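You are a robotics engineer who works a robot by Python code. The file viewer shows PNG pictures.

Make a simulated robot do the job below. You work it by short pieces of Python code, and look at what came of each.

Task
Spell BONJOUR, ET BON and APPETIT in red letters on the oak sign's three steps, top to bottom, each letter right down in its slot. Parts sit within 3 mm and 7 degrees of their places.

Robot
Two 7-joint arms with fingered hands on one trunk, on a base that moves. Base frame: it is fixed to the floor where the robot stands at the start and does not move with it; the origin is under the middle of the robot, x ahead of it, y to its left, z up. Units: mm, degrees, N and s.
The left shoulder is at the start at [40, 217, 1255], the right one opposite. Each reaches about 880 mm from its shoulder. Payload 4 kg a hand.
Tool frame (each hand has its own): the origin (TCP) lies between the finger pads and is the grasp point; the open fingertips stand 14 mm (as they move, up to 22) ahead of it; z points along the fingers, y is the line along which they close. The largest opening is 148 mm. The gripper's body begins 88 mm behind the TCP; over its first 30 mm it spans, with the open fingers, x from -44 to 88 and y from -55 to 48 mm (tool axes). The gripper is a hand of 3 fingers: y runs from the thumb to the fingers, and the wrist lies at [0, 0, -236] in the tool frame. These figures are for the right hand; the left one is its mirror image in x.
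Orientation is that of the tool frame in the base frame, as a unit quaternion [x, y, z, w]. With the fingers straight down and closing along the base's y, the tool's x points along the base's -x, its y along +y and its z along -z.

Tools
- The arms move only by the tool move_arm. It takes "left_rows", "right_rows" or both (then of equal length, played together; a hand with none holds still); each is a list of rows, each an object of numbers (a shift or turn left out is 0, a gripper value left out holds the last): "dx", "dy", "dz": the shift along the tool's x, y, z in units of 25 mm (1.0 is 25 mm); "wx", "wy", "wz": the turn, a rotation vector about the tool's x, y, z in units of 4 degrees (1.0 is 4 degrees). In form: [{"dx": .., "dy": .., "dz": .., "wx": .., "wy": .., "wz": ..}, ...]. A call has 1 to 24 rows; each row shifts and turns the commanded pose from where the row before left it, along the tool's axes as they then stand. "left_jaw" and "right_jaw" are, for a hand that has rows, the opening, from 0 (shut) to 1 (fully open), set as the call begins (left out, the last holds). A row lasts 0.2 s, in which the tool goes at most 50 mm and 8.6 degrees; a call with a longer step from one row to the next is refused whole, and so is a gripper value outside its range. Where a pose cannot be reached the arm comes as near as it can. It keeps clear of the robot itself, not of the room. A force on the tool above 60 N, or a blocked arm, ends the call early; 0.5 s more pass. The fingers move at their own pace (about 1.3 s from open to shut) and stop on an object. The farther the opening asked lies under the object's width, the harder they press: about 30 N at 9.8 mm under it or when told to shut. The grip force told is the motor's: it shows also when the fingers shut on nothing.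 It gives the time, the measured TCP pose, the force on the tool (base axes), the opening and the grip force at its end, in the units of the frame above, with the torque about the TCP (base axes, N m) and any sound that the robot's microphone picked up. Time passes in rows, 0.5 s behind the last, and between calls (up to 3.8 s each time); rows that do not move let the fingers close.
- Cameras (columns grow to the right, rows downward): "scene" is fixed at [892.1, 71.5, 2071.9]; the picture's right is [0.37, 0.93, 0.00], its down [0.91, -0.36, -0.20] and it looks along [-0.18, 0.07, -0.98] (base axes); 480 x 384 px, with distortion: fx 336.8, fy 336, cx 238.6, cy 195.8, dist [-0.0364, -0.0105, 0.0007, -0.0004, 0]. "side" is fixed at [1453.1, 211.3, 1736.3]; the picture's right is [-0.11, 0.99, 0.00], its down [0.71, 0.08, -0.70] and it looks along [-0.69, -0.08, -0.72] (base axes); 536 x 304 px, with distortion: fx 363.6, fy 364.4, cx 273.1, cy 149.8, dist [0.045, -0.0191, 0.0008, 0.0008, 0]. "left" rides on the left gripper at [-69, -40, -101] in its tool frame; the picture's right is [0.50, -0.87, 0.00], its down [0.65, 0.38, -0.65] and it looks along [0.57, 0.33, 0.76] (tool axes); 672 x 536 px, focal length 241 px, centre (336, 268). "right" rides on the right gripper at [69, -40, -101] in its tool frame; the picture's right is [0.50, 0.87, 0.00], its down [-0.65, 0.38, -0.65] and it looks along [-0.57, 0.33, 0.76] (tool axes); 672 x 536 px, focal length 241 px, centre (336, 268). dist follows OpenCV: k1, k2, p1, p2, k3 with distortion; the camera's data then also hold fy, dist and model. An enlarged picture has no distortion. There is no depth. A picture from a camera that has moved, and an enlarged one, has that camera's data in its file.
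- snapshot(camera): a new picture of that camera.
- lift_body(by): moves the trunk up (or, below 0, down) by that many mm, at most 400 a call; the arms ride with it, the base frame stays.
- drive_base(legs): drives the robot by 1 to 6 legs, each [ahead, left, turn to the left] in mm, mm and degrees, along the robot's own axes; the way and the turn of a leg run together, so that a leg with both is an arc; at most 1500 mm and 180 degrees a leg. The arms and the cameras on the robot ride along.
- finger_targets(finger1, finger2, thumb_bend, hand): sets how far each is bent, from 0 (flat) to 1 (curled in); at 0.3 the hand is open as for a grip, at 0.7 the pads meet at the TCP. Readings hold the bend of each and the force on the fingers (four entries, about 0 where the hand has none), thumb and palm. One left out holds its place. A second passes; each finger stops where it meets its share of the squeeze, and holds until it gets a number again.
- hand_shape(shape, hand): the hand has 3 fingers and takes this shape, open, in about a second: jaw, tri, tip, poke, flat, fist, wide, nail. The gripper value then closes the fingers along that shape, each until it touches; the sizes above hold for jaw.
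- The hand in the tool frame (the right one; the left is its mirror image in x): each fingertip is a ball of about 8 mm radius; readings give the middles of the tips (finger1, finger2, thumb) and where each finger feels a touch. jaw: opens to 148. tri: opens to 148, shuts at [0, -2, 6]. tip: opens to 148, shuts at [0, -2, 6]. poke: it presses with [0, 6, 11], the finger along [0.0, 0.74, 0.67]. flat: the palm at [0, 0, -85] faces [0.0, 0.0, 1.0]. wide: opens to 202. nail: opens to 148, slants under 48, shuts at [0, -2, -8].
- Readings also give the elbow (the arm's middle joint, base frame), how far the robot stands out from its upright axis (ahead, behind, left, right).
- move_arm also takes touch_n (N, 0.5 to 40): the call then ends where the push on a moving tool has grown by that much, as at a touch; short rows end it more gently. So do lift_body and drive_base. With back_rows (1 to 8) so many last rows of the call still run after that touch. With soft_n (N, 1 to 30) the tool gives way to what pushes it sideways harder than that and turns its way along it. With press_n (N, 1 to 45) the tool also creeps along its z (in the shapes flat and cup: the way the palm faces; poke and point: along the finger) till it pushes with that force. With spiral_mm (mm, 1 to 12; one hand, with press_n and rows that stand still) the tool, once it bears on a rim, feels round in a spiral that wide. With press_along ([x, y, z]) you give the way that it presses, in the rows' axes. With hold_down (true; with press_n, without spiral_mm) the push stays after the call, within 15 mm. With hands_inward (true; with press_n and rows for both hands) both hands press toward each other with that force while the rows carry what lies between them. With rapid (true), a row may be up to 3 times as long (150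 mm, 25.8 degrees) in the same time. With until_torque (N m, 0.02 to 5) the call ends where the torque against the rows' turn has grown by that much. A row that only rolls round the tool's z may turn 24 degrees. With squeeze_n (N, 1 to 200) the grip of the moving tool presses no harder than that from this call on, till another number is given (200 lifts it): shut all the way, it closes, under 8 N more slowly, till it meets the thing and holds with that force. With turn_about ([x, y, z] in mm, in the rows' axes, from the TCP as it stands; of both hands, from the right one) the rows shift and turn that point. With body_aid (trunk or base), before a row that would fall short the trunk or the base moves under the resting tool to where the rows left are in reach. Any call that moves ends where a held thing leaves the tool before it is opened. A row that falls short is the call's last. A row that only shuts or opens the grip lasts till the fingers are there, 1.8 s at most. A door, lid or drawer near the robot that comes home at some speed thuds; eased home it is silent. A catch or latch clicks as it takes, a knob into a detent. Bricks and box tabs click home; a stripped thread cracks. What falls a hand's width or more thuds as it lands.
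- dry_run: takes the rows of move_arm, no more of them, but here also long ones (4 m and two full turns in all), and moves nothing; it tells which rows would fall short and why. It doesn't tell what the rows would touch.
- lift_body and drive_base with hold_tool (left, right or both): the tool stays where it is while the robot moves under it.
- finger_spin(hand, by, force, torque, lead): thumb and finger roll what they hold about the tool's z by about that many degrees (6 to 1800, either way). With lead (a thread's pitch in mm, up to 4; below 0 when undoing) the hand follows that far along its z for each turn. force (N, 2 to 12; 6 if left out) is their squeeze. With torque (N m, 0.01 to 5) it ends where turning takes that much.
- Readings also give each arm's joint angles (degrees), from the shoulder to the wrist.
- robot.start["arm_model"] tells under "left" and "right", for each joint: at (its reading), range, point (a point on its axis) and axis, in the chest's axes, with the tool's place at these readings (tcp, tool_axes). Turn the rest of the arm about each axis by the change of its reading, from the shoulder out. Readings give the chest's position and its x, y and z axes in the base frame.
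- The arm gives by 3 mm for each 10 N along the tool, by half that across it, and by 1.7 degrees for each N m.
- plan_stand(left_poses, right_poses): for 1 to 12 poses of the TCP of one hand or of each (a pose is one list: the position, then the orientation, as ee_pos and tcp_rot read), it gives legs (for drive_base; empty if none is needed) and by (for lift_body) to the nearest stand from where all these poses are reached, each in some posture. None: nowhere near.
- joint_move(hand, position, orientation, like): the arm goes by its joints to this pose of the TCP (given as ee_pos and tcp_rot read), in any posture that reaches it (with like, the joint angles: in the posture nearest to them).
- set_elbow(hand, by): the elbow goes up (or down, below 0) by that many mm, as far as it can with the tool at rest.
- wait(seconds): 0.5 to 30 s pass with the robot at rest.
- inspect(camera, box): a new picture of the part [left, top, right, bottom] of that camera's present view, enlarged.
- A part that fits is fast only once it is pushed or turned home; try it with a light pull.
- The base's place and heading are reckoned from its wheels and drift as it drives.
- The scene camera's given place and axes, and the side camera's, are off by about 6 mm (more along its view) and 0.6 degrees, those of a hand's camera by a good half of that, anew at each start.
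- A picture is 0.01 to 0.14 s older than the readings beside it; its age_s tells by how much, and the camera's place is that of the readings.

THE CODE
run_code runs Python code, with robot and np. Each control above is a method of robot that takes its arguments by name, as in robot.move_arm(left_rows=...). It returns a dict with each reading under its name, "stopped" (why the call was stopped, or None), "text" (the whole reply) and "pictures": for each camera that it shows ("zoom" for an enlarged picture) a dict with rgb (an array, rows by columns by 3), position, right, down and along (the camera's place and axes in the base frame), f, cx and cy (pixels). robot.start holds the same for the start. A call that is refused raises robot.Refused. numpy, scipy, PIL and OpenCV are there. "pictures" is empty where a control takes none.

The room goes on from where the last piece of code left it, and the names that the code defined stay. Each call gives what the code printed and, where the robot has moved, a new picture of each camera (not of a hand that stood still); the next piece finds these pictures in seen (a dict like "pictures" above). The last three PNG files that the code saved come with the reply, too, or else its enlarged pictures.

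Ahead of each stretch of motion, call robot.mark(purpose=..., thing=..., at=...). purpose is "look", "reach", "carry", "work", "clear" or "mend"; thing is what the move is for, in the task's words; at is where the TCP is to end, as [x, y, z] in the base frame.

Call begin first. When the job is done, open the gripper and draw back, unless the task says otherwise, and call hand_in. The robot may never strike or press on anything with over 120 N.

Request:
begin()

```text
The code runs in /workdir/runs/start0.
t: 0.0
left_ee_pos: [355.5, 281.3, 1151.2]
left_tcp_rot: [0.0, 1.0, -0.001, -0.001]
left_wrist_force: [-0.3, 1.1, -0.6]
left_torque: [0.0, 0.02, 0.02]
left_finger_gap: 147.8
left_gripper_force: 0.0
left_shape: jaw
left_bend: [0.3, 0.3, 0.3]
left_finger forces: [0.1, 0.0, 0.0, 0.1, 0.1, 0.1]
left_fingertips: [[-71.4, 41.0, 7.1], [71.3, 41.9, 5.3], [0.2, -81.7, 6.3]]
left_joint angles: [109.6, 61.2, -84.8, 128.1, -113.5, 126.6, -65.4]
left_elbow: [228.7, 523.2, 1327.2]
right_ee_pos: [382.0, -24.9, 1152.5]
right_tcp_rot: [0.0, 1.0, -0.001, -0.001]
right_wrist_force: [-0.7, 1.3, -1.2]
right_torque: [0.02, 0.02, 0.04]
right_finger_gap: 148.1
right_gripper_force: 0.0
right_shape: jaw
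right_bend: [0.3, 0.3, 0.3]
right_finger forces: [0.0, 0.1, 0.0, 0.0, 0.1, 0.1]
right_fingertips: [[70.9, 41.1, 5.8], [-70.8, 41.3, 6.2], [-0.5, -82.6, 6.1]]
right_joint angles: [99.6, 17.1, -74.9, 113.3, -120.3, 128.4, 143.1]
right_elbow: [390.0, -296.6, 1323.8]
trunk travel left (down, up): [-425.0, 81.0]
robot x, y, heading: [0.0, 2.3, 0.0]
stands out: [468.0, 276.0, 589.0, 357.0]
chest position: [6.3, 1.3, 1255.0]
chest axes: [[1.0, 0.0, -0.0041], [0.0, 1.0, -0.0013], [0.0041, 0.0013, 1.0]]
at 0 s; pictures: scene, right, left, side
```

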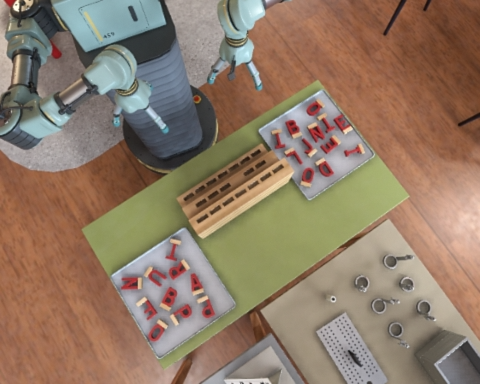

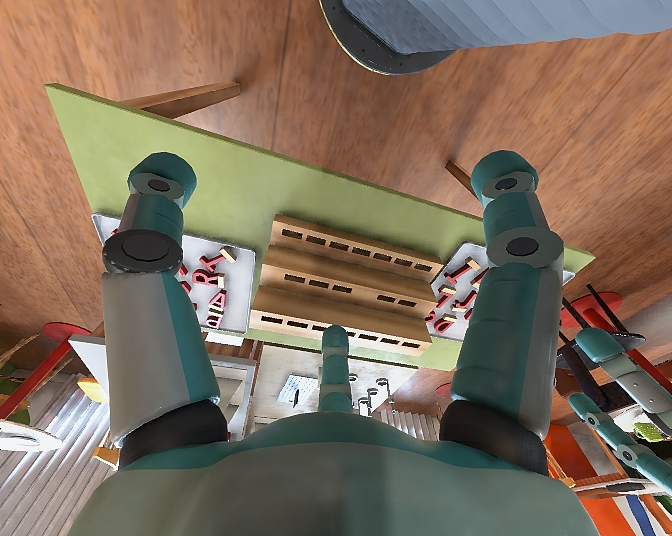

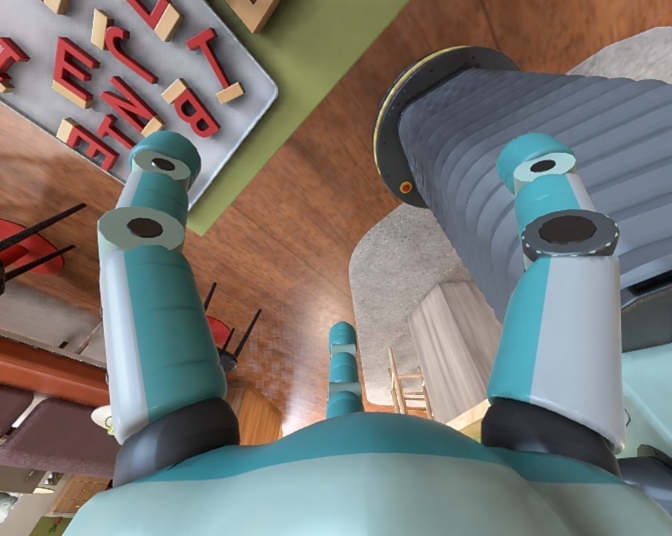

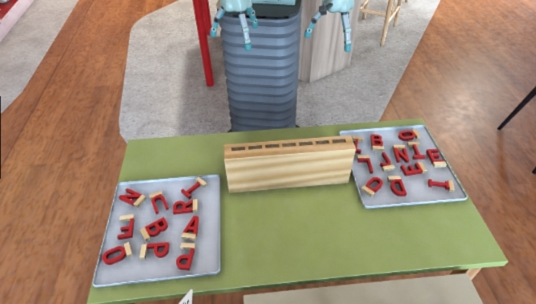

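```python
import numpy as np, cv2, json
from PIL import Image
print(robot.start.keys())
for k,v in robot.start['pictures'].items():
    print(k,{a:(b if a!='rgb' else b.shape) for a,b in v.items()})
print(robot.start['arm_model'])
Z={}
def zoom(name,cam,box):
    r=robot.inspect(camera=cam,box=box)
    p=r['pictures']['zoom']; Z[name]=p
    Image.fromarray(p['rgb']).save(name+'.png')
    print(name,{a:(b if a!='rgb' else b.shape) for a,b in p.items()})
    return p
zoom('sc_R','scene',[100,220,245,365]);zoom('sc_L','scene',[250,80,385,210]);zoom('sc_S','scene',[170,130,305,245])
```

```text
dict_keys(['stopped', 'text', 't', 'left_ee_pos', 'left_tcp_rot', 'left_wrist_force', 'left_torque', 'left_finger_gap', 'left_gripper_force', 'left_shape', 'left_bend', 'left_finger forces', 'left_fingertips', 'left_joint angles', 'left_elbow', 'right_ee_pos', 'right_tcp_rot', 'right_wrist_force', 'right_torque', 'right_finger_gap', 'right_gripper_force', 'right_shape', 'right_bend', 'right_finger forces', 'right_fingertips', 'right_joint angles', 'right_elbow', 'trunk travel left (down, up)', 'robot x, y, heading', 'stands out', 'chest position', 'chest axes', 'pictures', 'arm_model'])
scene {'position': array([ 892.1,   71.5, 2071.9]), 'right': array([0.372 , 0.9282, 0.    ]), 'down': array([ 0.9099, -0.3646, -0.198 ]), 'along': array([-0.1838,  0.0736, -0.9802]), 'f': 336.8, 'cx': 238.6, 'cy': 195.8, 'fy': 336.0, 'dist': array([-0.0364, -0.0105,  0.0007, -0.0004,  0.    ]), 'model': 'radial', 'age_s': 0.043, 'rgb': (384, 480, 3)}
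right {'position': array([ 312.5,  -64.6, 1252.7]), 'right': array([-4.995e-01,  8.663e-01,  4.000e-04]), 'down': array([0.6561, 0.378 , 0.6531]), 'along': array([ 0.5656,  0.3265, -0.7573]), 'f': 241.2, 'cx': 336.0, 'cy': 268.0, 'age_s': 0.024, 'rgb': (536, 672, 3)}
left {'position': array([ 424.9,  240.6, 1252. ]), 'right': array([-0.5006, -0.8657,  0.0023]), 'down': array([-0.6537,  0.3798,  0.6545]), 'along': array([-0.5674,  0.3261, -0.756 ]), 'f': 241.2, 'cx': 336.0, 'cy': 268.0, 'age_s': 0.035, 'rgb': (536, 672, 3)}
side {'position': array([1453.1,  211.3, 1736.3]), 'right': array([-0.1143,  0.9934,  0.    ]), 'down': array([ 0.7113,  0.0819, -0.6981]), 'along': array([-0.6935, -0.0798, -0.716 ]), 'f': 363.6, 'cx': 273.1, 'cy': 149.8, 'fy': 364.4, 'dist': array([ 0.045 , -0.0191,  0.0008,  0.0008,  0.    ]), 'model': 'radial', 'age_s': 0.039, 'rgb': (304, 536, 3)}
{'left': {'at': [109.58, 61.21, -84.83, 128.1, -113.49, 126.57, -65.36], 'range': [[-66.0, 170.0], [-23.0, 147.0], [-147.0, 147.0], [2.0, 144.0], [-164.0, 164.0], [-164.0, 164.0], [-172.0, 172.0]], 'point': [[34.9, 144.8, 1.2], [34.9, 215.0, 1.2], [84.5, 311.0, 19.3], [224.1, 520.5, 72.7], [280.0, 450.7, 101.2], [344.7, 277.2, 138.5], [345.1, 277.3, 83.5]], 'axis': [[0.0, -1.0, -0.0013], [-0.3389, -0.0012, 0.9408], [-0.4531, -0.8762, -0.1643], [0.4118, -0.0422, -0.9103], [-0.3426, 0.9185, -0.1976], [0.3572, 0.7863, 0.5042], [-0.0075, -0.0017, 1.0]], 'slides': [False, False, False, False, False, False, False], 'tcp': [346.4, 277.6, -97.2], 'tool_axes': [[-1.0, -0.0001, -0.0075], [-0.0001, 1.0, 0.0017], [0.0075, 0.0017, -1.0]]}, 'right': {'at': [99.64, 17.09, -74.94, 113.28, -120.27, 128.41, 143.14], 'range': [[-66.0, 170.0], [-23.0, 147.0], [-147.0, 147.0], [2.0, 144.0], [-164.0, 164.0], [-164.0, 164.0],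 [-172.0, 172.0]], 'point': [[34.9, -148.0, 0.8], [34.9, -218.2, 0.7], [138.0, -250.4, 18.6], [385.9, -297.8, 69.6], [400.8, -209.3, 97.0], [371.2, -27.3, 137.8], [371.6, -27.2, 82.8]], 'axis': [[0.0, -1.0, -0.0013], [0.1715, 0.0013, -0.9852], [0.9417, -0.2941, 0.1635], [-0.2408, -0.2495, 0.938], [-0.1563, 0.9637, 0.2162], [-0.6894, 0.5203, -0.504], [0.0069, 0.0017, -1.0]], 'slides': [False, False, False, False, False, False, False], 'tcp': [372.8, -26.9, -97.8], 'tool_axes': [[-1.0, 0.0, -0.0069], [0.0, 1.0, 0.0017], [0.0069, 0.0017, -1.0]]}}
sc_R {'position': array([ 892.1,   71.5, 2071.9]), 'right': array([0.372 , 0.9282, 0.    ]), 'down': array([ 0.9099, -0.3646, -0.198 ]), 'along': array([-0.1838,  0.0736, -0.9802]), 'f': 872.8, 'cx': 414.1, 'cy': -62.9, 'age_s': 0.043, 'rgb': (384, 480, 3)}
sc_L {'position': array([ 892.1,   71.5, 2071.9]), 'right': array([0.372 , 0.9282, 0.    ]), 'down': array([ 0.9099, -0.3646, -0.198 ]), 'along': array([-0.1838,  0.0736, -0.9802]), 'f': 979.6, 'cx': 7.4, 'cy': 342.5, 'age_s': 0.043, 'rgb': (384, 480, 3)}
sc_S {'position': array([ 892.1,   71.5, 2071.9]), 'right': array([0.372 , 0.9282, 0.    ]), 'down': array([ 0.9099, -0.3646, -0.198 ]), 'along': array([-0.1838,  0.0736, -0.9802]), 'f': 1118.6, 'cx': 243.5, 'cy': 219.8, 'age_s': 0.043, 'rgb': (384, 480, 3)}
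at 0 s; pictures: sc_R.png, sc_L.png, sc_S.png
```

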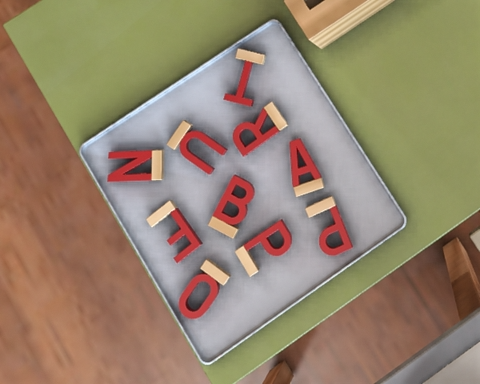

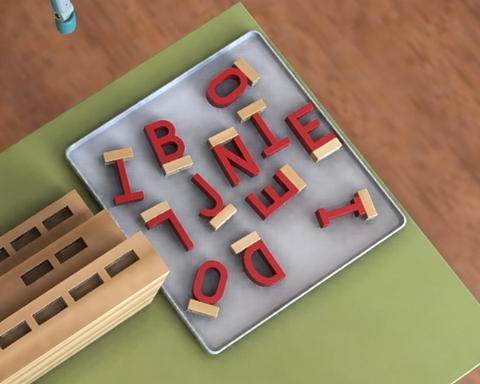

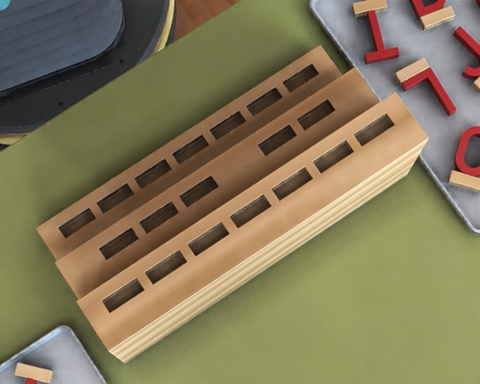

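```python
zoom('sd_R','side',[85,165,235,295]);zoom('sd_L','side',[330,115,480,215]);zoom('sd_S','side',[215,125,365,205])
```

```text
sd_R {'position': array([1453.1,  211.3, 1736.3]), 'right': array([-0.1143,  0.9934,  0.    ]), 'down': array([ 0.7113,  0.0819, -0.6981]), 'along': array([-0.6935, -0.0798, -0.716 ]), 'f': 864.6, 'cx': 534.5, 'cy': -35.6, 'age_s': 0.039, 'rgb': (306, 536, 3)}
sd_L {'position': array([1453.1,  211.3, 1736.3]), 'right': array([-0.1143,  0.9934,  0.    ]), 'down': array([ 0.7113,  0.0819, -0.6981]), 'along': array([-0.6935, -0.0798, -0.716 ]), 'f': 1118.6, 'cx': -133.4, 'cy': 106.6, 'age_s': 0.039, 'rgb': (306, 536, 3)}
sd_S {'position': array([1453.1,  211.3, 1736.3]), 'right': array([-0.1143,  0.9934,  0.    ]), 'down': array([ 0.7113,  0.0819, -0.6981]), 'along': array([-0.6935, -0.0798, -0.716 ]), 'f': 1302.3, 'cx': 207.9, 'cy': 99.0, 'age_s': 0.039, 'rgb': (306, 536, 3)}
at 0 s; pictures: sd_R.png, sd_L.png, sd_S.png
```

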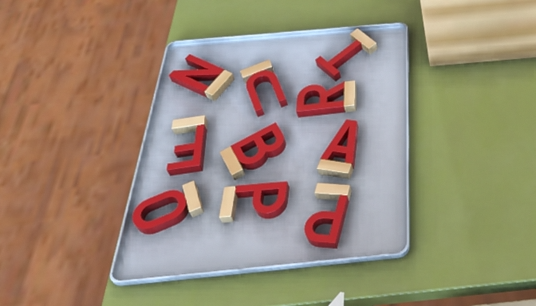

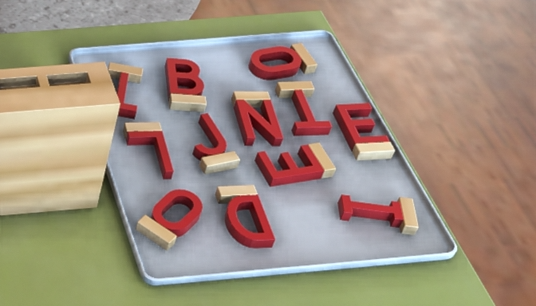

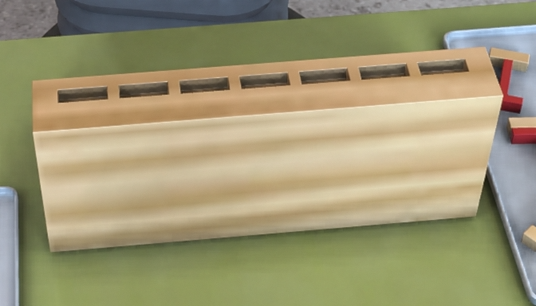

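```python
zoom('r_S','right',[235,200,455,370]);zoom('l_L','left',[0,0,290,230]);zoom('r_R','right',[150,220,280,345])
```

```text
r_S {'position': array([ 312.5,  -64.6, 1252.7]), 'right': array([-4.995e-01,  8.663e-01,  4.000e-04]), 'down': array([0.6561, 0.378 , 0.6531]), 'along': array([ 0.5656,  0.3265, -0.7573]), 'f': 736.8, 'cx': 308.5, 'cy': 216.1, 'age_s': 0.024, 'rgb': (536, 672, 3)}
l_L {'position': array([ 424.9,  240.6, 1252. ]), 'right': array([-0.5006, -0.8657,  0.0023]), 'down': array([-0.6537,  0.3798,  0.6545]), 'along': array([-0.5674,  0.3261, -0.756 ]), 'f': 559.0, 'cx': 778.6, 'cy': 621.0, 'age_s': 0.035, 'rgb': (536, 672, 3)}
r_R {'position': array([ 312.5,  -64.6, 1252.7]), 'right': array([-4.995e-01,  8.663e-01,  4.000e-04]), 'down': array([0.6561, 0.378 , 0.6531]), 'along': array([ 0.5656,  0.3265, -0.7573]), 'f': 1034.3, 'cx': 854.8, 'cy': 205.8, 'age_s': 0.024, 'rgb': (536, 672, 3)}
at 0 s; pictures: r_S.png, l_L.png, r_R.png
```

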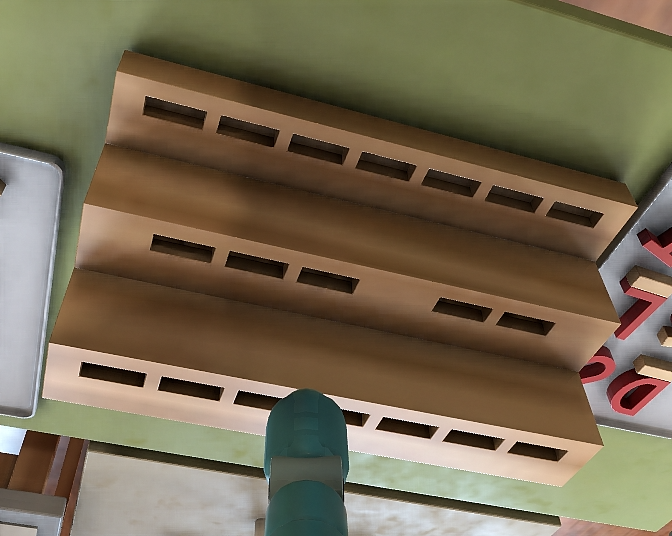

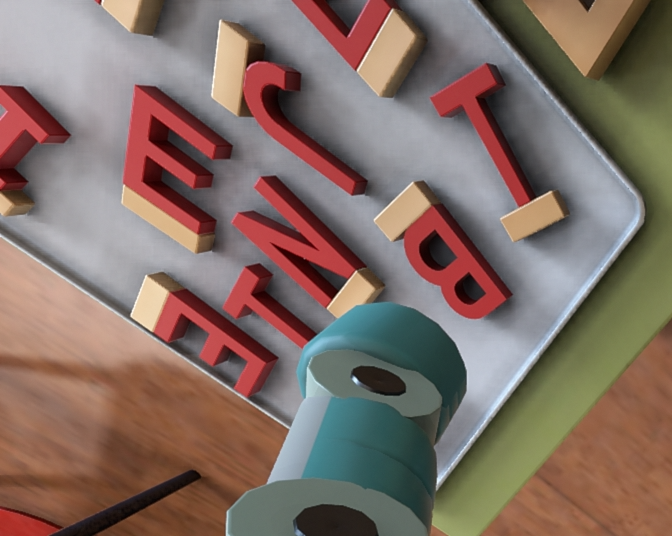

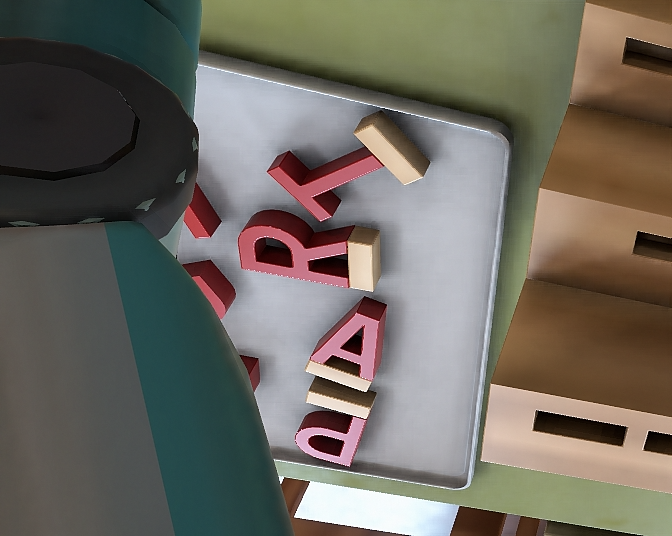

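```python
def mosaic(cam,box,k=6.0,name=None,ov=0.15):
    H,W=robot.start['pictures'][cam]['rgb'].shape[:2]
    bw,bh=W/k,H/k
    nx=max(1,int(np.ceil((box[2]-box[0]-bw)/(bw*(1-ov))))+1); ny=max(1,int(np.ceil((box[3]-box[1]-bh)/(bh*(1-ov))))+1)
    xs=np.linspace(box[0],max(box[0],box[2]-bw),nx); ys=np.linspace(box[1],max(box[1],box[3]-bh),ny)
    ps=[]
    for y in ys:
        for x in xs:
            b=[int(round(x)),int(round(y)),min(W,int(round(x+bw))),min(H,int(round(y+bh)))]
            ps.append(robot.inspect(camera=cam,box=b)['pictures']['zoom'])
    f=robot.start['pictures'][cam]['f']*k
    ex=[]
    for p in ps:
        h,w=p['rgb'].shape[:2]
        ex.append([(-p['cx'])/p['f']*f,(-p['cy'])/p['f']*f,(w-p['cx'])/p['f']*f,(h-p['cy'])/p['f']*f])
    ex=np.array(ex); x0,y0=np.floor(ex[:,0].min()),np.floor(ex[:,1].min()); x1,y1=ex[:,2].max(),ex[:,3].max()
    Wm,Hm=int(x1-x0),int(y1-y0)
    acc=np.zeros((Hm,Wm,3));wt=np.zeros((Hm,Wm))
    for p in ps:
        h,w=p['rgb'].shape[:2]; s=f/p['f']
        M=np.array([[s,0,-p['cx']*s-x0],[0,s,-p['cy']*s-y0]])
        ww=np.outer(np.minimum(np.arange(h)+1,h-np.arange(h)),np.minimum(np.arange(w)+1,w-np.arange(w))).astype(np.float32)
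        a=cv2.warpAffine(p['rgb'].astype(np.float32),M,(Wm,Hm),flags=cv2.INTER_CUBIC,borderMode=cv2.BORDER_REPLICATE); b=cv2.warpAffine(ww,M,(Wm,Hm))
        acc+=a*b[...,None];wt+=b
    rgb=np.clip(acc/np.maximum(wt,1e-6)[...,None],0,255).astype(np.uint8)
    out=dict(ps[0]); out.update(rgb=rgb,f=f,cx=-x0,cy=-y0)
    if name: Z[name]=out; Image.fromarray(rgb).save(name+'.png')
    return out
for n,c,b in [('mS','scene',[165,130,305,245]),('mR','scene',[100,220,245,365]),('mL','scene',[250,80,385,210])]:
    m=mosaic(c,b,name=n); print(n,m['rgb'].shape,m['f'],m['cx'],m['cy'])
```

```text
mS (694, 844, 3) 2020.8000000000002 444.0 398.0
mR (889, 892, 3) 2020.8000000000002 849.0 -145.0
mL (793, 825, 3) 2020.8000000000002 -66.0 707.0
at 0 s; pictures: mS.png, mR.png, mL.png
```

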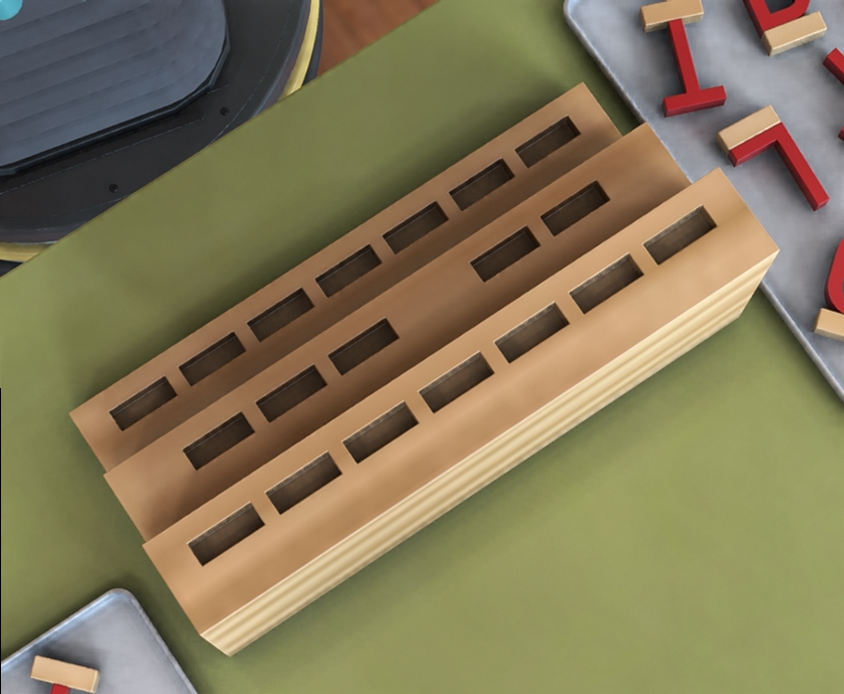

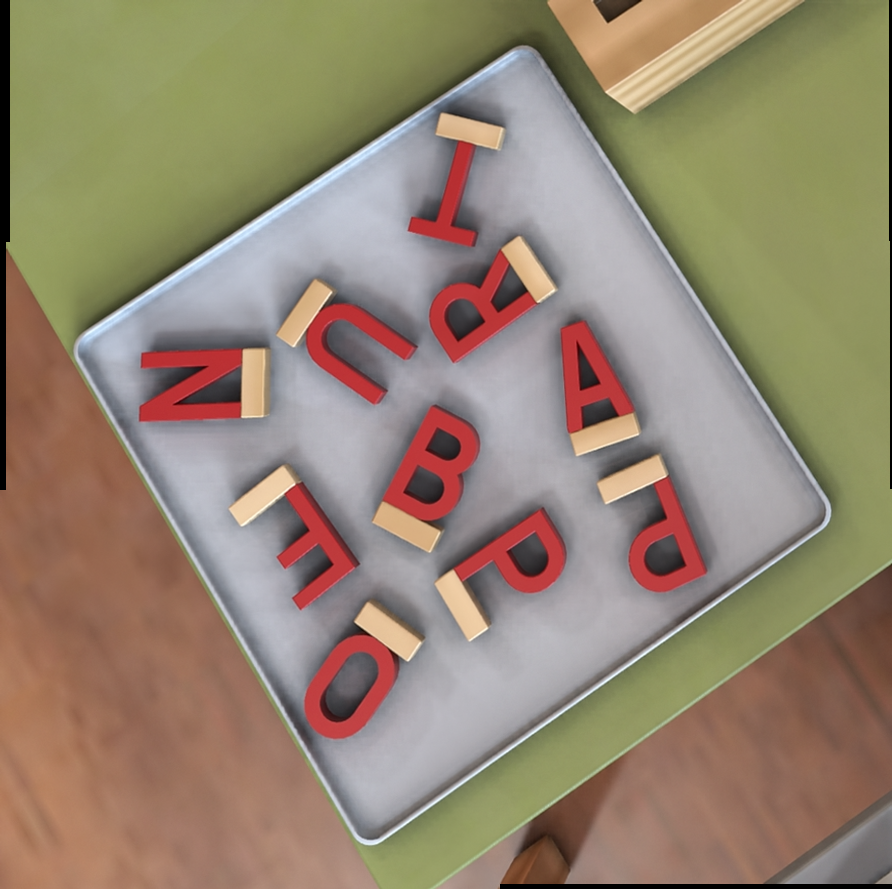

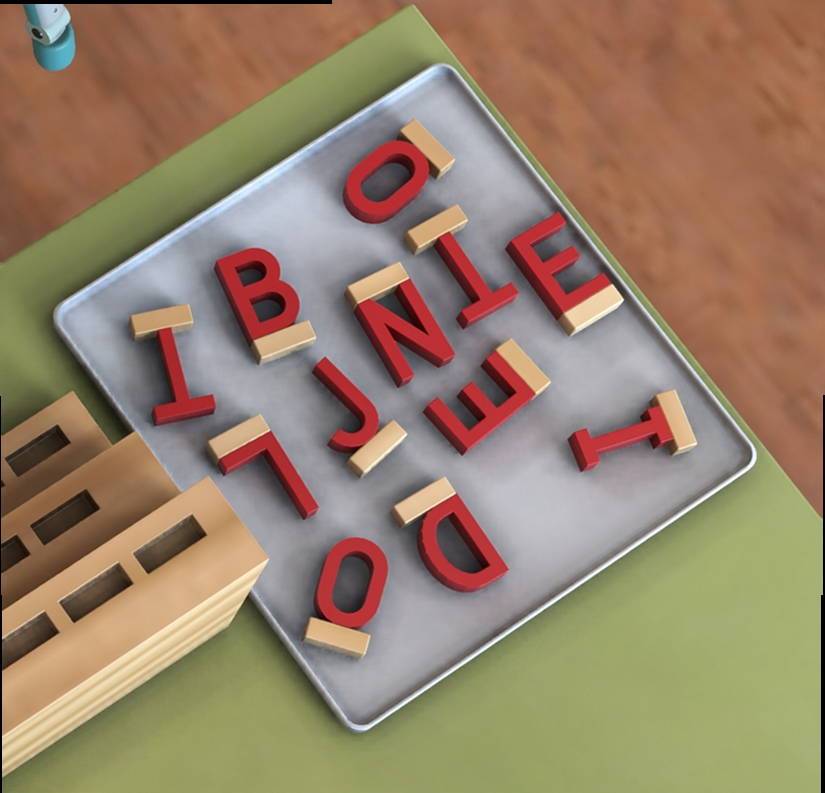

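```python
for n,c,b,k in [('dS','side',[215,125,365,205],6),('dR','side',[85,165,235,295],6),('dL','side',[330,115,480,215],6)]:
    m=mosaic(c,b,k=k,name=n); print(n,m['rgb'].shape,m['f'],m['cx'],m['cy'])
```

```text
dS (478, 899, 3) 2181.6000000000004 349.0 149.0
dR (773, 895, 3) 2181.6000000000004 1122.0 -89.0
dL (597, 893, 3) 2181.6000000000004 -337.0 208.0
at 0 s; pictures: dS.png, dR.png, dL.png
```

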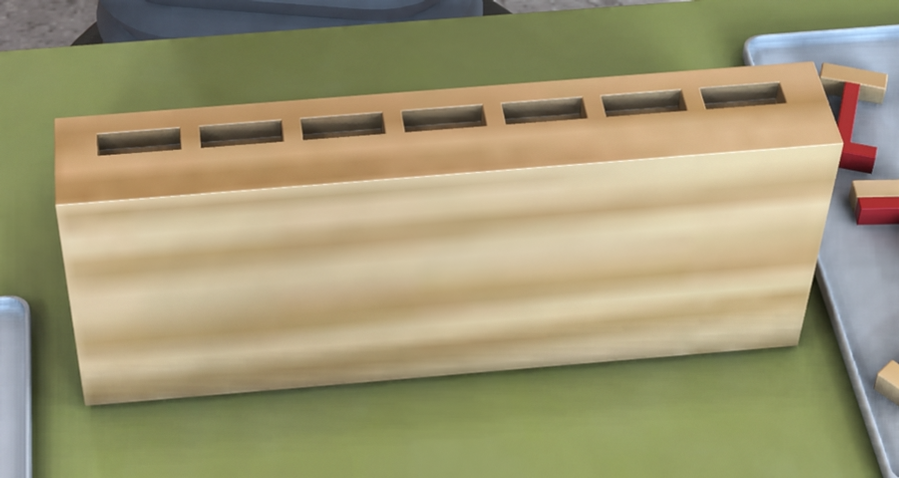

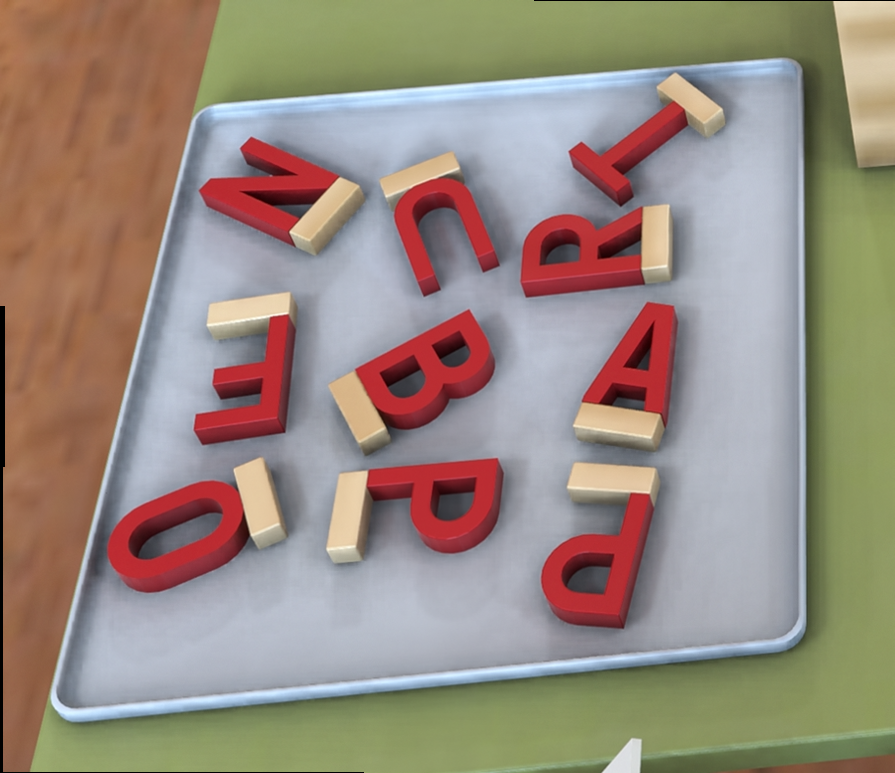

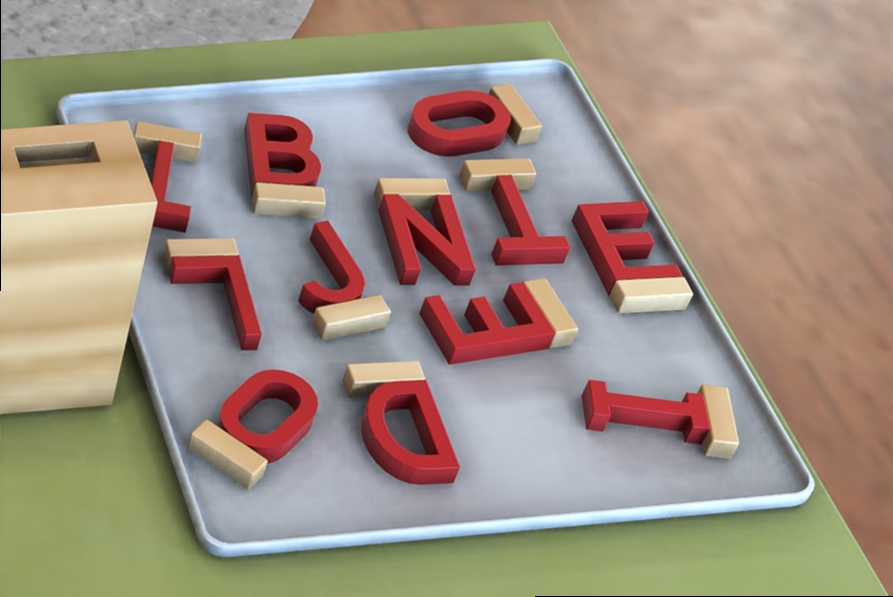

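```python
for n,c,b,k in [('rS','right',[240,200,455,365],6),('rL','right',[410,230,500,345],6),('lL','left',[0,0,290,215],4.5)]:
    m=mosaic(c,b,k=k,name=n); print(n,m['rgb'].shape,m['f'],m['cx'],m['cy'])
```

```text
rS (991, 1289, 3) 1447.1999999999998 576.0 409.0
rL (691, 672, 3) 1447.1999999999998 -443.0 229.0
lL (968, 1305, 3) 1085.3999999999999 1512.0 1206.0
at 0 s; pictures: rS.png, rL.png, lL.png
```

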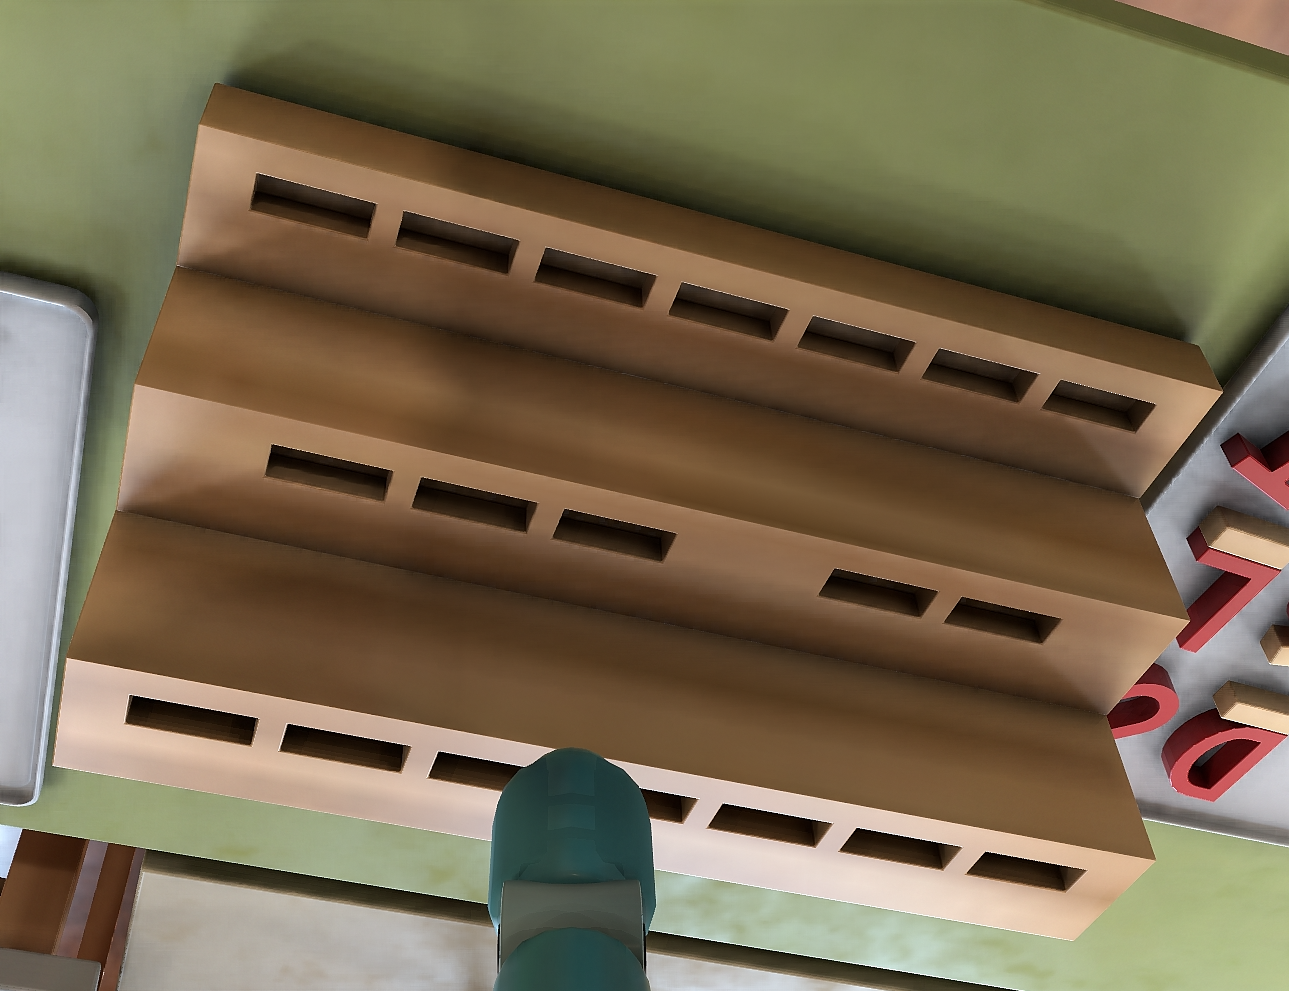

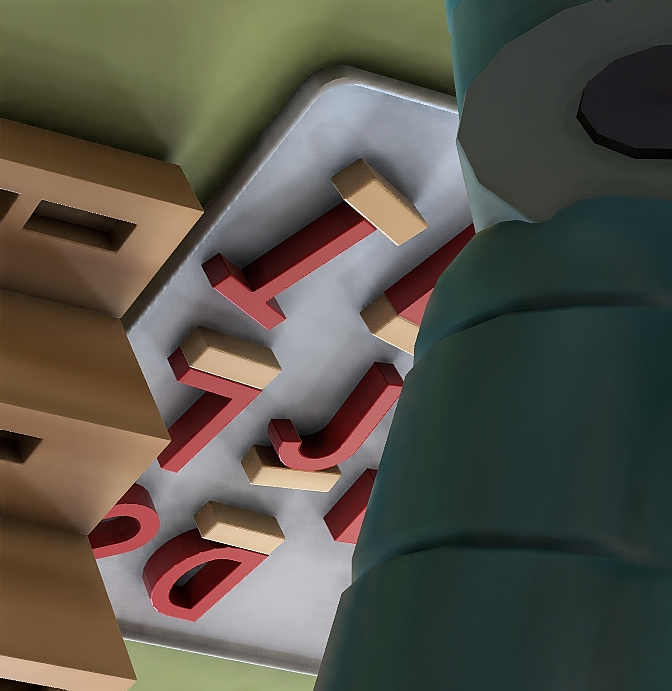

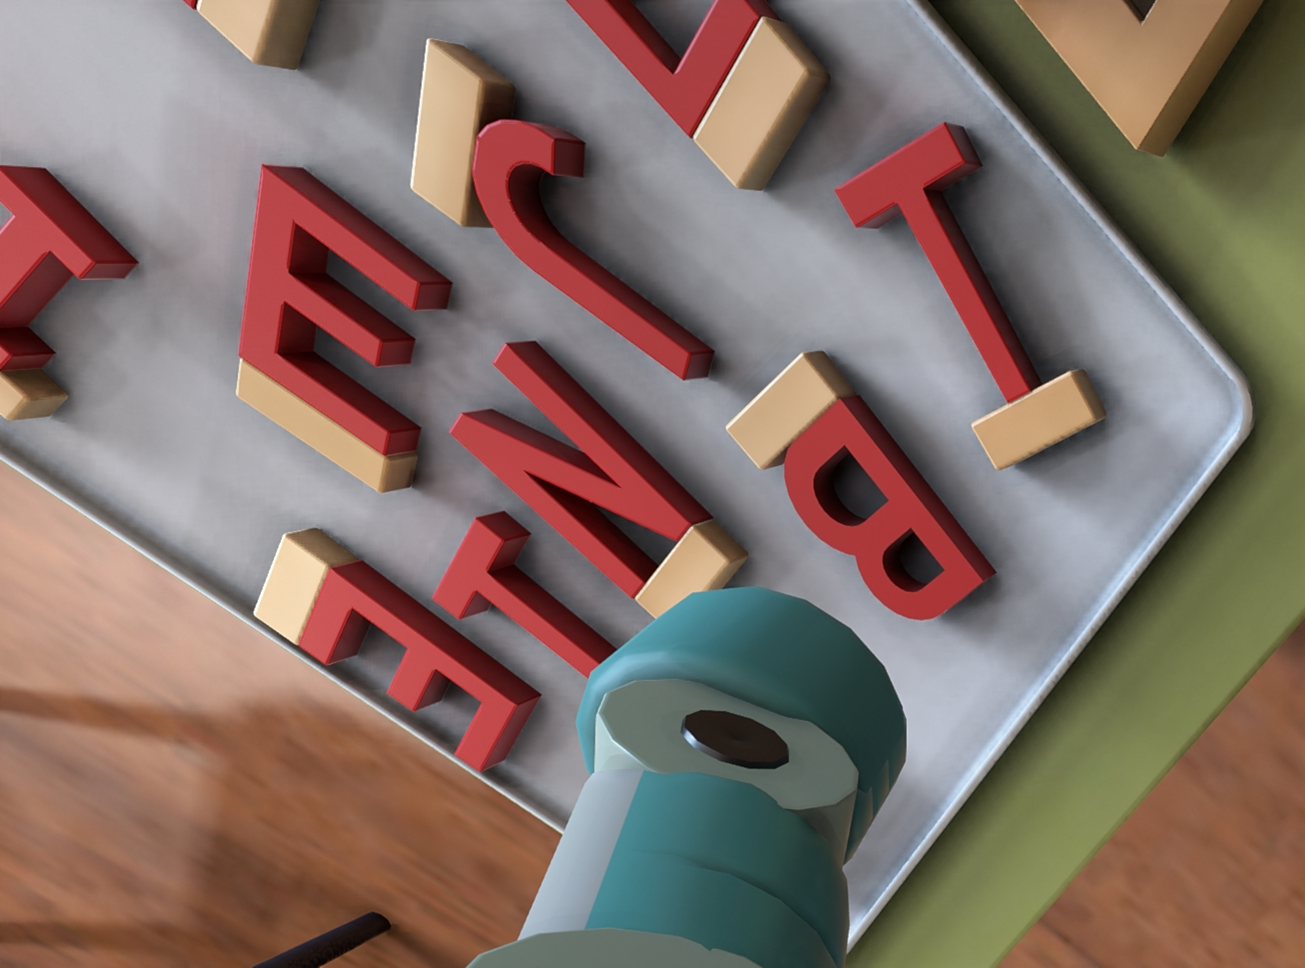

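```python
from scipy.spatial.transform import Rotation as Rot
from scipy.optimize import least_squares
def camR(p): 
    M=np.array([p['right'],p['down'],p['along']]).T
    u,s,vt=np.linalg.svd(M); return u@vt
CC={k:np.zeros(6) for k in ['scene','side','right','left']}   # corrections in camera's own axes (mm, deg)
CAMOF={'mS':'scene','mR':'scene','mL':'scene','dS':'side','dR':'side','dL':'side','rS':'right','rL':'right','lL':'left','r_R':'right'}
for n,c in CAMOF.items(): Z[n]['cam']=c
def campose(p,cc=None):
    c=(cc or CC)[p['cam']]; R=camR(p)
    return np.array(p['position'])+R@c[:3], R@Rot.from_rotvec(np.radians(c[3:])).as_matrix()
def proj(p,X,cc=None):
    t,R=campose(p,cc); Y=(np.atleast_2d(X)-t)@R
    return np.c_[p['f']*Y[:,0]/Y[:,2]+p['cx'],p['f']*Y[:,1]/Y[:,2]+p['cy']]
def ray(p,uv,cc=None):
    t,R=campose(p,cc); uv=np.atleast_2d(uv).astype(float)
    d=np.c_[(uv[:,0]-p['cx'])/p['f'],(uv[:,1]-p['cy'])/p['f'],np.ones(len(uv))]@R.T
    return t,d
def onz(p,uv,z,cc=None):
    t,d=ray(p,uv,cc); return t+d*((z-t[2])/d[:,2])[:,None]
# sign params: x0,y0,yaw,zt,W,d1,d2,d3,h1,h2,h3,sl,sw,pitch,off
def signpt(S,u,v,h):
    a=np.radians(S[2]); return np.array([S[0]+v*np.cos(a)-u*np.sin(a),S[1]+v*np.sin(a)+u*np.cos(a),S[3]+h])
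def sp(S,key):
    W=S[4]/2; D=[0,S[5],S[5]+S[6],S[5]+S[6]+S[7]]; Hh=[0,S[8],S[9],S[10]]
    if key[0]=='c': _,side,di,hi=key; return signpt(S,side*W,D[di],Hh[hi])
    _,row,k,su,sv=key; return signpt(S,k*S[13]+su*S[11]/2,D[row]+S[14]+sv*S[12]/2,Hh[row+1])
obs=[]
def add(n,key,uv): obs.append((n,key,np.array(uv,float)))
def addc(n,di,hi,r,l):
    if r: add(n,('c',-1,di,hi),r)
    if l: add(n,('c',1,di,hi),l)
def adds(n,row,k,pts):
    for (su,sv),q in zip([(-1,-1),(1,-1),(1,1),(-1,1)],pts): add(n,('s',row,k,su,sv),q)
addc('mS',0,1,(69,413),(583,82));addc('mS',1,2,(104,476),(646,123));addc('mS',2,3,(143,546),(719,168));addc('mS',3,3,(201,635),(779,251));addc('mS',3,0,(229,656),(741,315))
adds('mS',2,-3,[(188,544),(251,502),(265,523),(202,565)]);adds('mS',2,3,[(643,245),(704,205),(717,226),(657,265)])
adds('mS',0,-3,[(109,412),(165,376),(177,395),(121,431)]);adds('mS',0,3,[(515,151),(569,116),(580,134),(527,169)])
adds('mS',1,-2.5,[(183,450),(242,411),(255,431),(195,470)]);adds('mS',1,2.5,[(541,217),(597,180),(610,200),(553,237)])
addc('rS',0,0,(216,83),(1199,346));addc('rS',0,1,(199,124),(1222,390));addc('rS',1,1,(177,266),(1141,499));addc('rS',1,2,(135,384),(1189,621));addc('rS',2,2,(117,511),(1107,715));addc('rS',2,3,(66,659),(1155,859));addc('rS',3,3,(53,766),(1074,940))
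adds('rS',0,-3,[(257,173),(377,203),(368,239),(250,209)]);adds('rS',0,3,[(1058,380),(1156,405),(1138,431),(1041,407)])
adds('rS',1,-2.5,[(272,444),(392,471),(384,501),(265,475)]);adds('rS',1,2.5,[(961,597),(1061,619),(1043,643),(944,621)])
adds('rS',2,-3,[(130,695),(258,719),(253,745),(125,722)]);adds('rS',2,3,[(982,852),(1086,871),(1067,891),(966,872)])
addc('dS',2,3,(55,119),(813,62));addc('dS',3,3,(56,205),(843,144));addc('dS',3,0,(86,405),(798,344))
adds('dS',2,-3,[(97,134),(180,127),(181,149),(98,156)]);adds('dS',2,3,[(701,88),(780,82),(787,103),(707,109)])
addc('lL',0,1,None,(1140,148));addc('lL',0,0,None,(1162,155))
# tie points on the letters' upper faces
ties=[{'mL':(215,260),'dL':(247,113),'lL':(981,575)}, # B top left
{'mL':(214,407),'dL':(189,216),'lL':(836,190)}, # T
{'mL':(467,449),'dL':(449,347),'lL':(263,165)}, # E top left
{'mL':(509,244),'dL':(575,205),'lL':(521,705)}, # E2 top left
{'mL':(325,357),'dL':(328,221),'lL':(685,380)}, # J top right
{'mR':(456,363),'dR':(523,283),'r_R':(241,269)}, # R top left
{'mR':(706,573),'dR':(625,614),'r_R':(350,466)}, # P top left
{'mR':(474,246),'dR':(617,191),'r_R':(321,221)}, # T top left
{'mR':(140,421),'dR':(200,190)},{'mR':(356,566),'dR':(285,419)},{'mL':(508,568),'dL':(457,467)},{'mL':(317,511),'dL':(260,333)}]
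def unpack(x):
    return x[:15],{k:x[15+6*i:21+6*i] for i,k in enumerate(['scene','side','right','left'])},x[39],x[40:].reshape(-1,2)
def res(x,verbose=False):
    S,cc,zl,T=unpack(x); r=[]
    for n,key,uv in obs:
        e=proj(Z[n],sp(S,key),cc)[0]-uv; r+=list(e)
        if verbose and np.abs(e).max()>2: print(n,key,e.round(1))
    for i,(t,xy) in enumerate(zip(ties,T)):
        for n,uv in t.items():
            e=proj(Z[n],[xy[0],xy[1],zl],cc)[0]-uv; r+=list(e/2)
            if verbose: print(i,n,e.round(1))
    for k,c in cc.items():
        s=1 if k in('scene','side') else .55
        r+=list(c[:3]/(np.array([4,4,7])*s))+list(c[3:]/(.4*s))
    return np.array(r)
x0=np.r_[[560,80,-10,780,350,50,50,50,30,80,130,38,14,46,18],np.zeros(24),795,np.array([onz(Z[list(t)[0]],list(t.values())[0],795)[0,:2] for t in ties]).ravel()]
sol=least_squares(res,x0,loss='soft_l1'); S,cc,zl,T=unpack(sol.x); res(sol.x,True)
np.set_printoptions(suppress=True,precision=2,linewidth=160)
print(S,cc,zl); CC=cc
print(np.sqrt(np.diag(np.linalg.inv(sol.jac.T@sol.jac)))[:40])
```

```text
mS ('c', 1, 3, 0) [-2.8  1.7]
rS ('c', 1, 1, 1) [-2.8 -0.4]
rS ('s', 0, 3, -1, -1) [ 2.2 -0.4]
rS ('s', 0, 3, 1, 1) [-2.2 -0.1]
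rS ('s', 2, 3, -1, -1) [ 2.9 -0.1]
0 mL [2.2 3.4]
0 dL [0.5 0.5]
0 lL [1.7 0.3]
1 mL [1.6 0.2]
1 dL [-0.1 -0.6]
1 lL [ 0.4 -0.2]
2 mL [-1.7  1.7]
2 dL [3.4 0.6]
2 lL [0.5 0. ]
3 mL [-0.7 -0.9]
3 dL [-0.1 -1. ]
3 lL [-0.8 -0.2]
4 mL [0.  0.8]
4 dL [-0.6 -1. ]
4 lL [-0.5  0.3]
5 mR [-1.3  0.1]
5 dR [-0.7 -0.1]
5 r_R [2.3 0.6]
6 mR [ 0.9 -0.5]
6 dR [-2.9 -0. ]
6 r_R [ 2.  -0.3]
7 mR [-2.6  0.1]
7 dR [0.7 0.1]
7 r_R [0.4 1. ]
8 mR [-0.3 -0.4]
8 dR [0.1 0.6]
9 mR [ 2.6 -0.6]
9 dR [-2.  -0.6]
10 mL [-0.6  1.9]
10 dL [ 1.  -1.5]
11 mL [ 0.7 -1.1]
11 dL [-0.9  0.8]
[540.99 135.9   12.52 801.51 389.44  59.98  60.01  59.13  27.67  92.94 158.29  41.54  14.44  51.03  20.51] {'scene': array([-2.09,  0.71,  6.06,  0.05,  0.18, -0.43]), 'side': array([-0.78, -1.61, -0.19, -0.21, -0.17,  0.13]), 'right': array([-2.34, -0.47, -0.48,  0.01, -0.01,  0.16]), 'left': array([-6.86,  1.38,  1.91, -0.18, -0.03, -0.14])} 816.1956743223379
[2.32 2.64 0.16 3.42 1.95 0.37 0.36 0.43 0.51 0.71 0.98 0.25 0.19 0.25 0.2  2.86 2.7  4.8  0.11 0.11 0.16 3.03 3.36 5.43 0.16 0.14 0.12 2.65 2.1  2.63 0.12
 0.12 0.13 3.25 2.31 2.72 0.25 0.19 0.23 3.41]
at 0 s; pictures: none, as the robot has not moved
```

```python
def ortho(p,z,x0,x1,y0,y1,s=3,grid=True):
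    # picture as the robot sees it: up=+x, left=+y
    xs=np.arange(x1,x0,-1/s); ys=np.arange(y1,y0,-1/s)
    X,Y=np.meshgrid(xs,ys,indexing='ij'); P=np.c_[X.ravel(),Y.ravel(),np.full(X.size,z)]
    uv=proj(p,P).astype(np.float32).reshape(X.shape+(2,))
    im=cv2.remap(p['rgb'],uv[...,0],uv[...,1],cv2.INTER_CUBIC)
    if grid:
        for x in range(int(np.ceil(x0/50)*50),int(x1),50):
            r=int((x1-x)*s); cv2.line(im,(0,r),(12,r),(255,255,0),1); cv2.putText(im,str(x),(14,r+4),0,.4,(255,255,0),1)
        for y in range(int(np.ceil(y0/50)*50),int(y1),50):
            c=int((y1-y)*s); cv2.line(im,(c,0),(c,12),(255,255,0),1); cv2.putText(im,str(y),(c-12,24),0,.4,(255,255,0),1)
    return im
def save(n,im): Image.fromarray(im).save(n+'.png')
print(onz(Z['mR'],[(78,350),(530,45),(830,510),(370,843)],816),onz(Z['mL'],[(55,315),(445,65),(755,455),(360,730)],816))
save('oR',ortho(Z['mR'],816,500,930,-490,-70)); save('oL',ortho(Z['mL'],816,430,860,310,730))
```

```text
[[ 770.24 -374.06  816.  ]
 [ 696.59  -60.    816.  ]
 [1021.18   12.45  816.  ]
 [1094.87 -299.62  816.  ]] [[441.36 337.84 816.  ]
 [371.14 650.82 816.  ]
 [696.07 724.54 816.  ]
 [768.71 412.23 816.  ]]
at 0 s; pictures: oR.png, oL.png
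```

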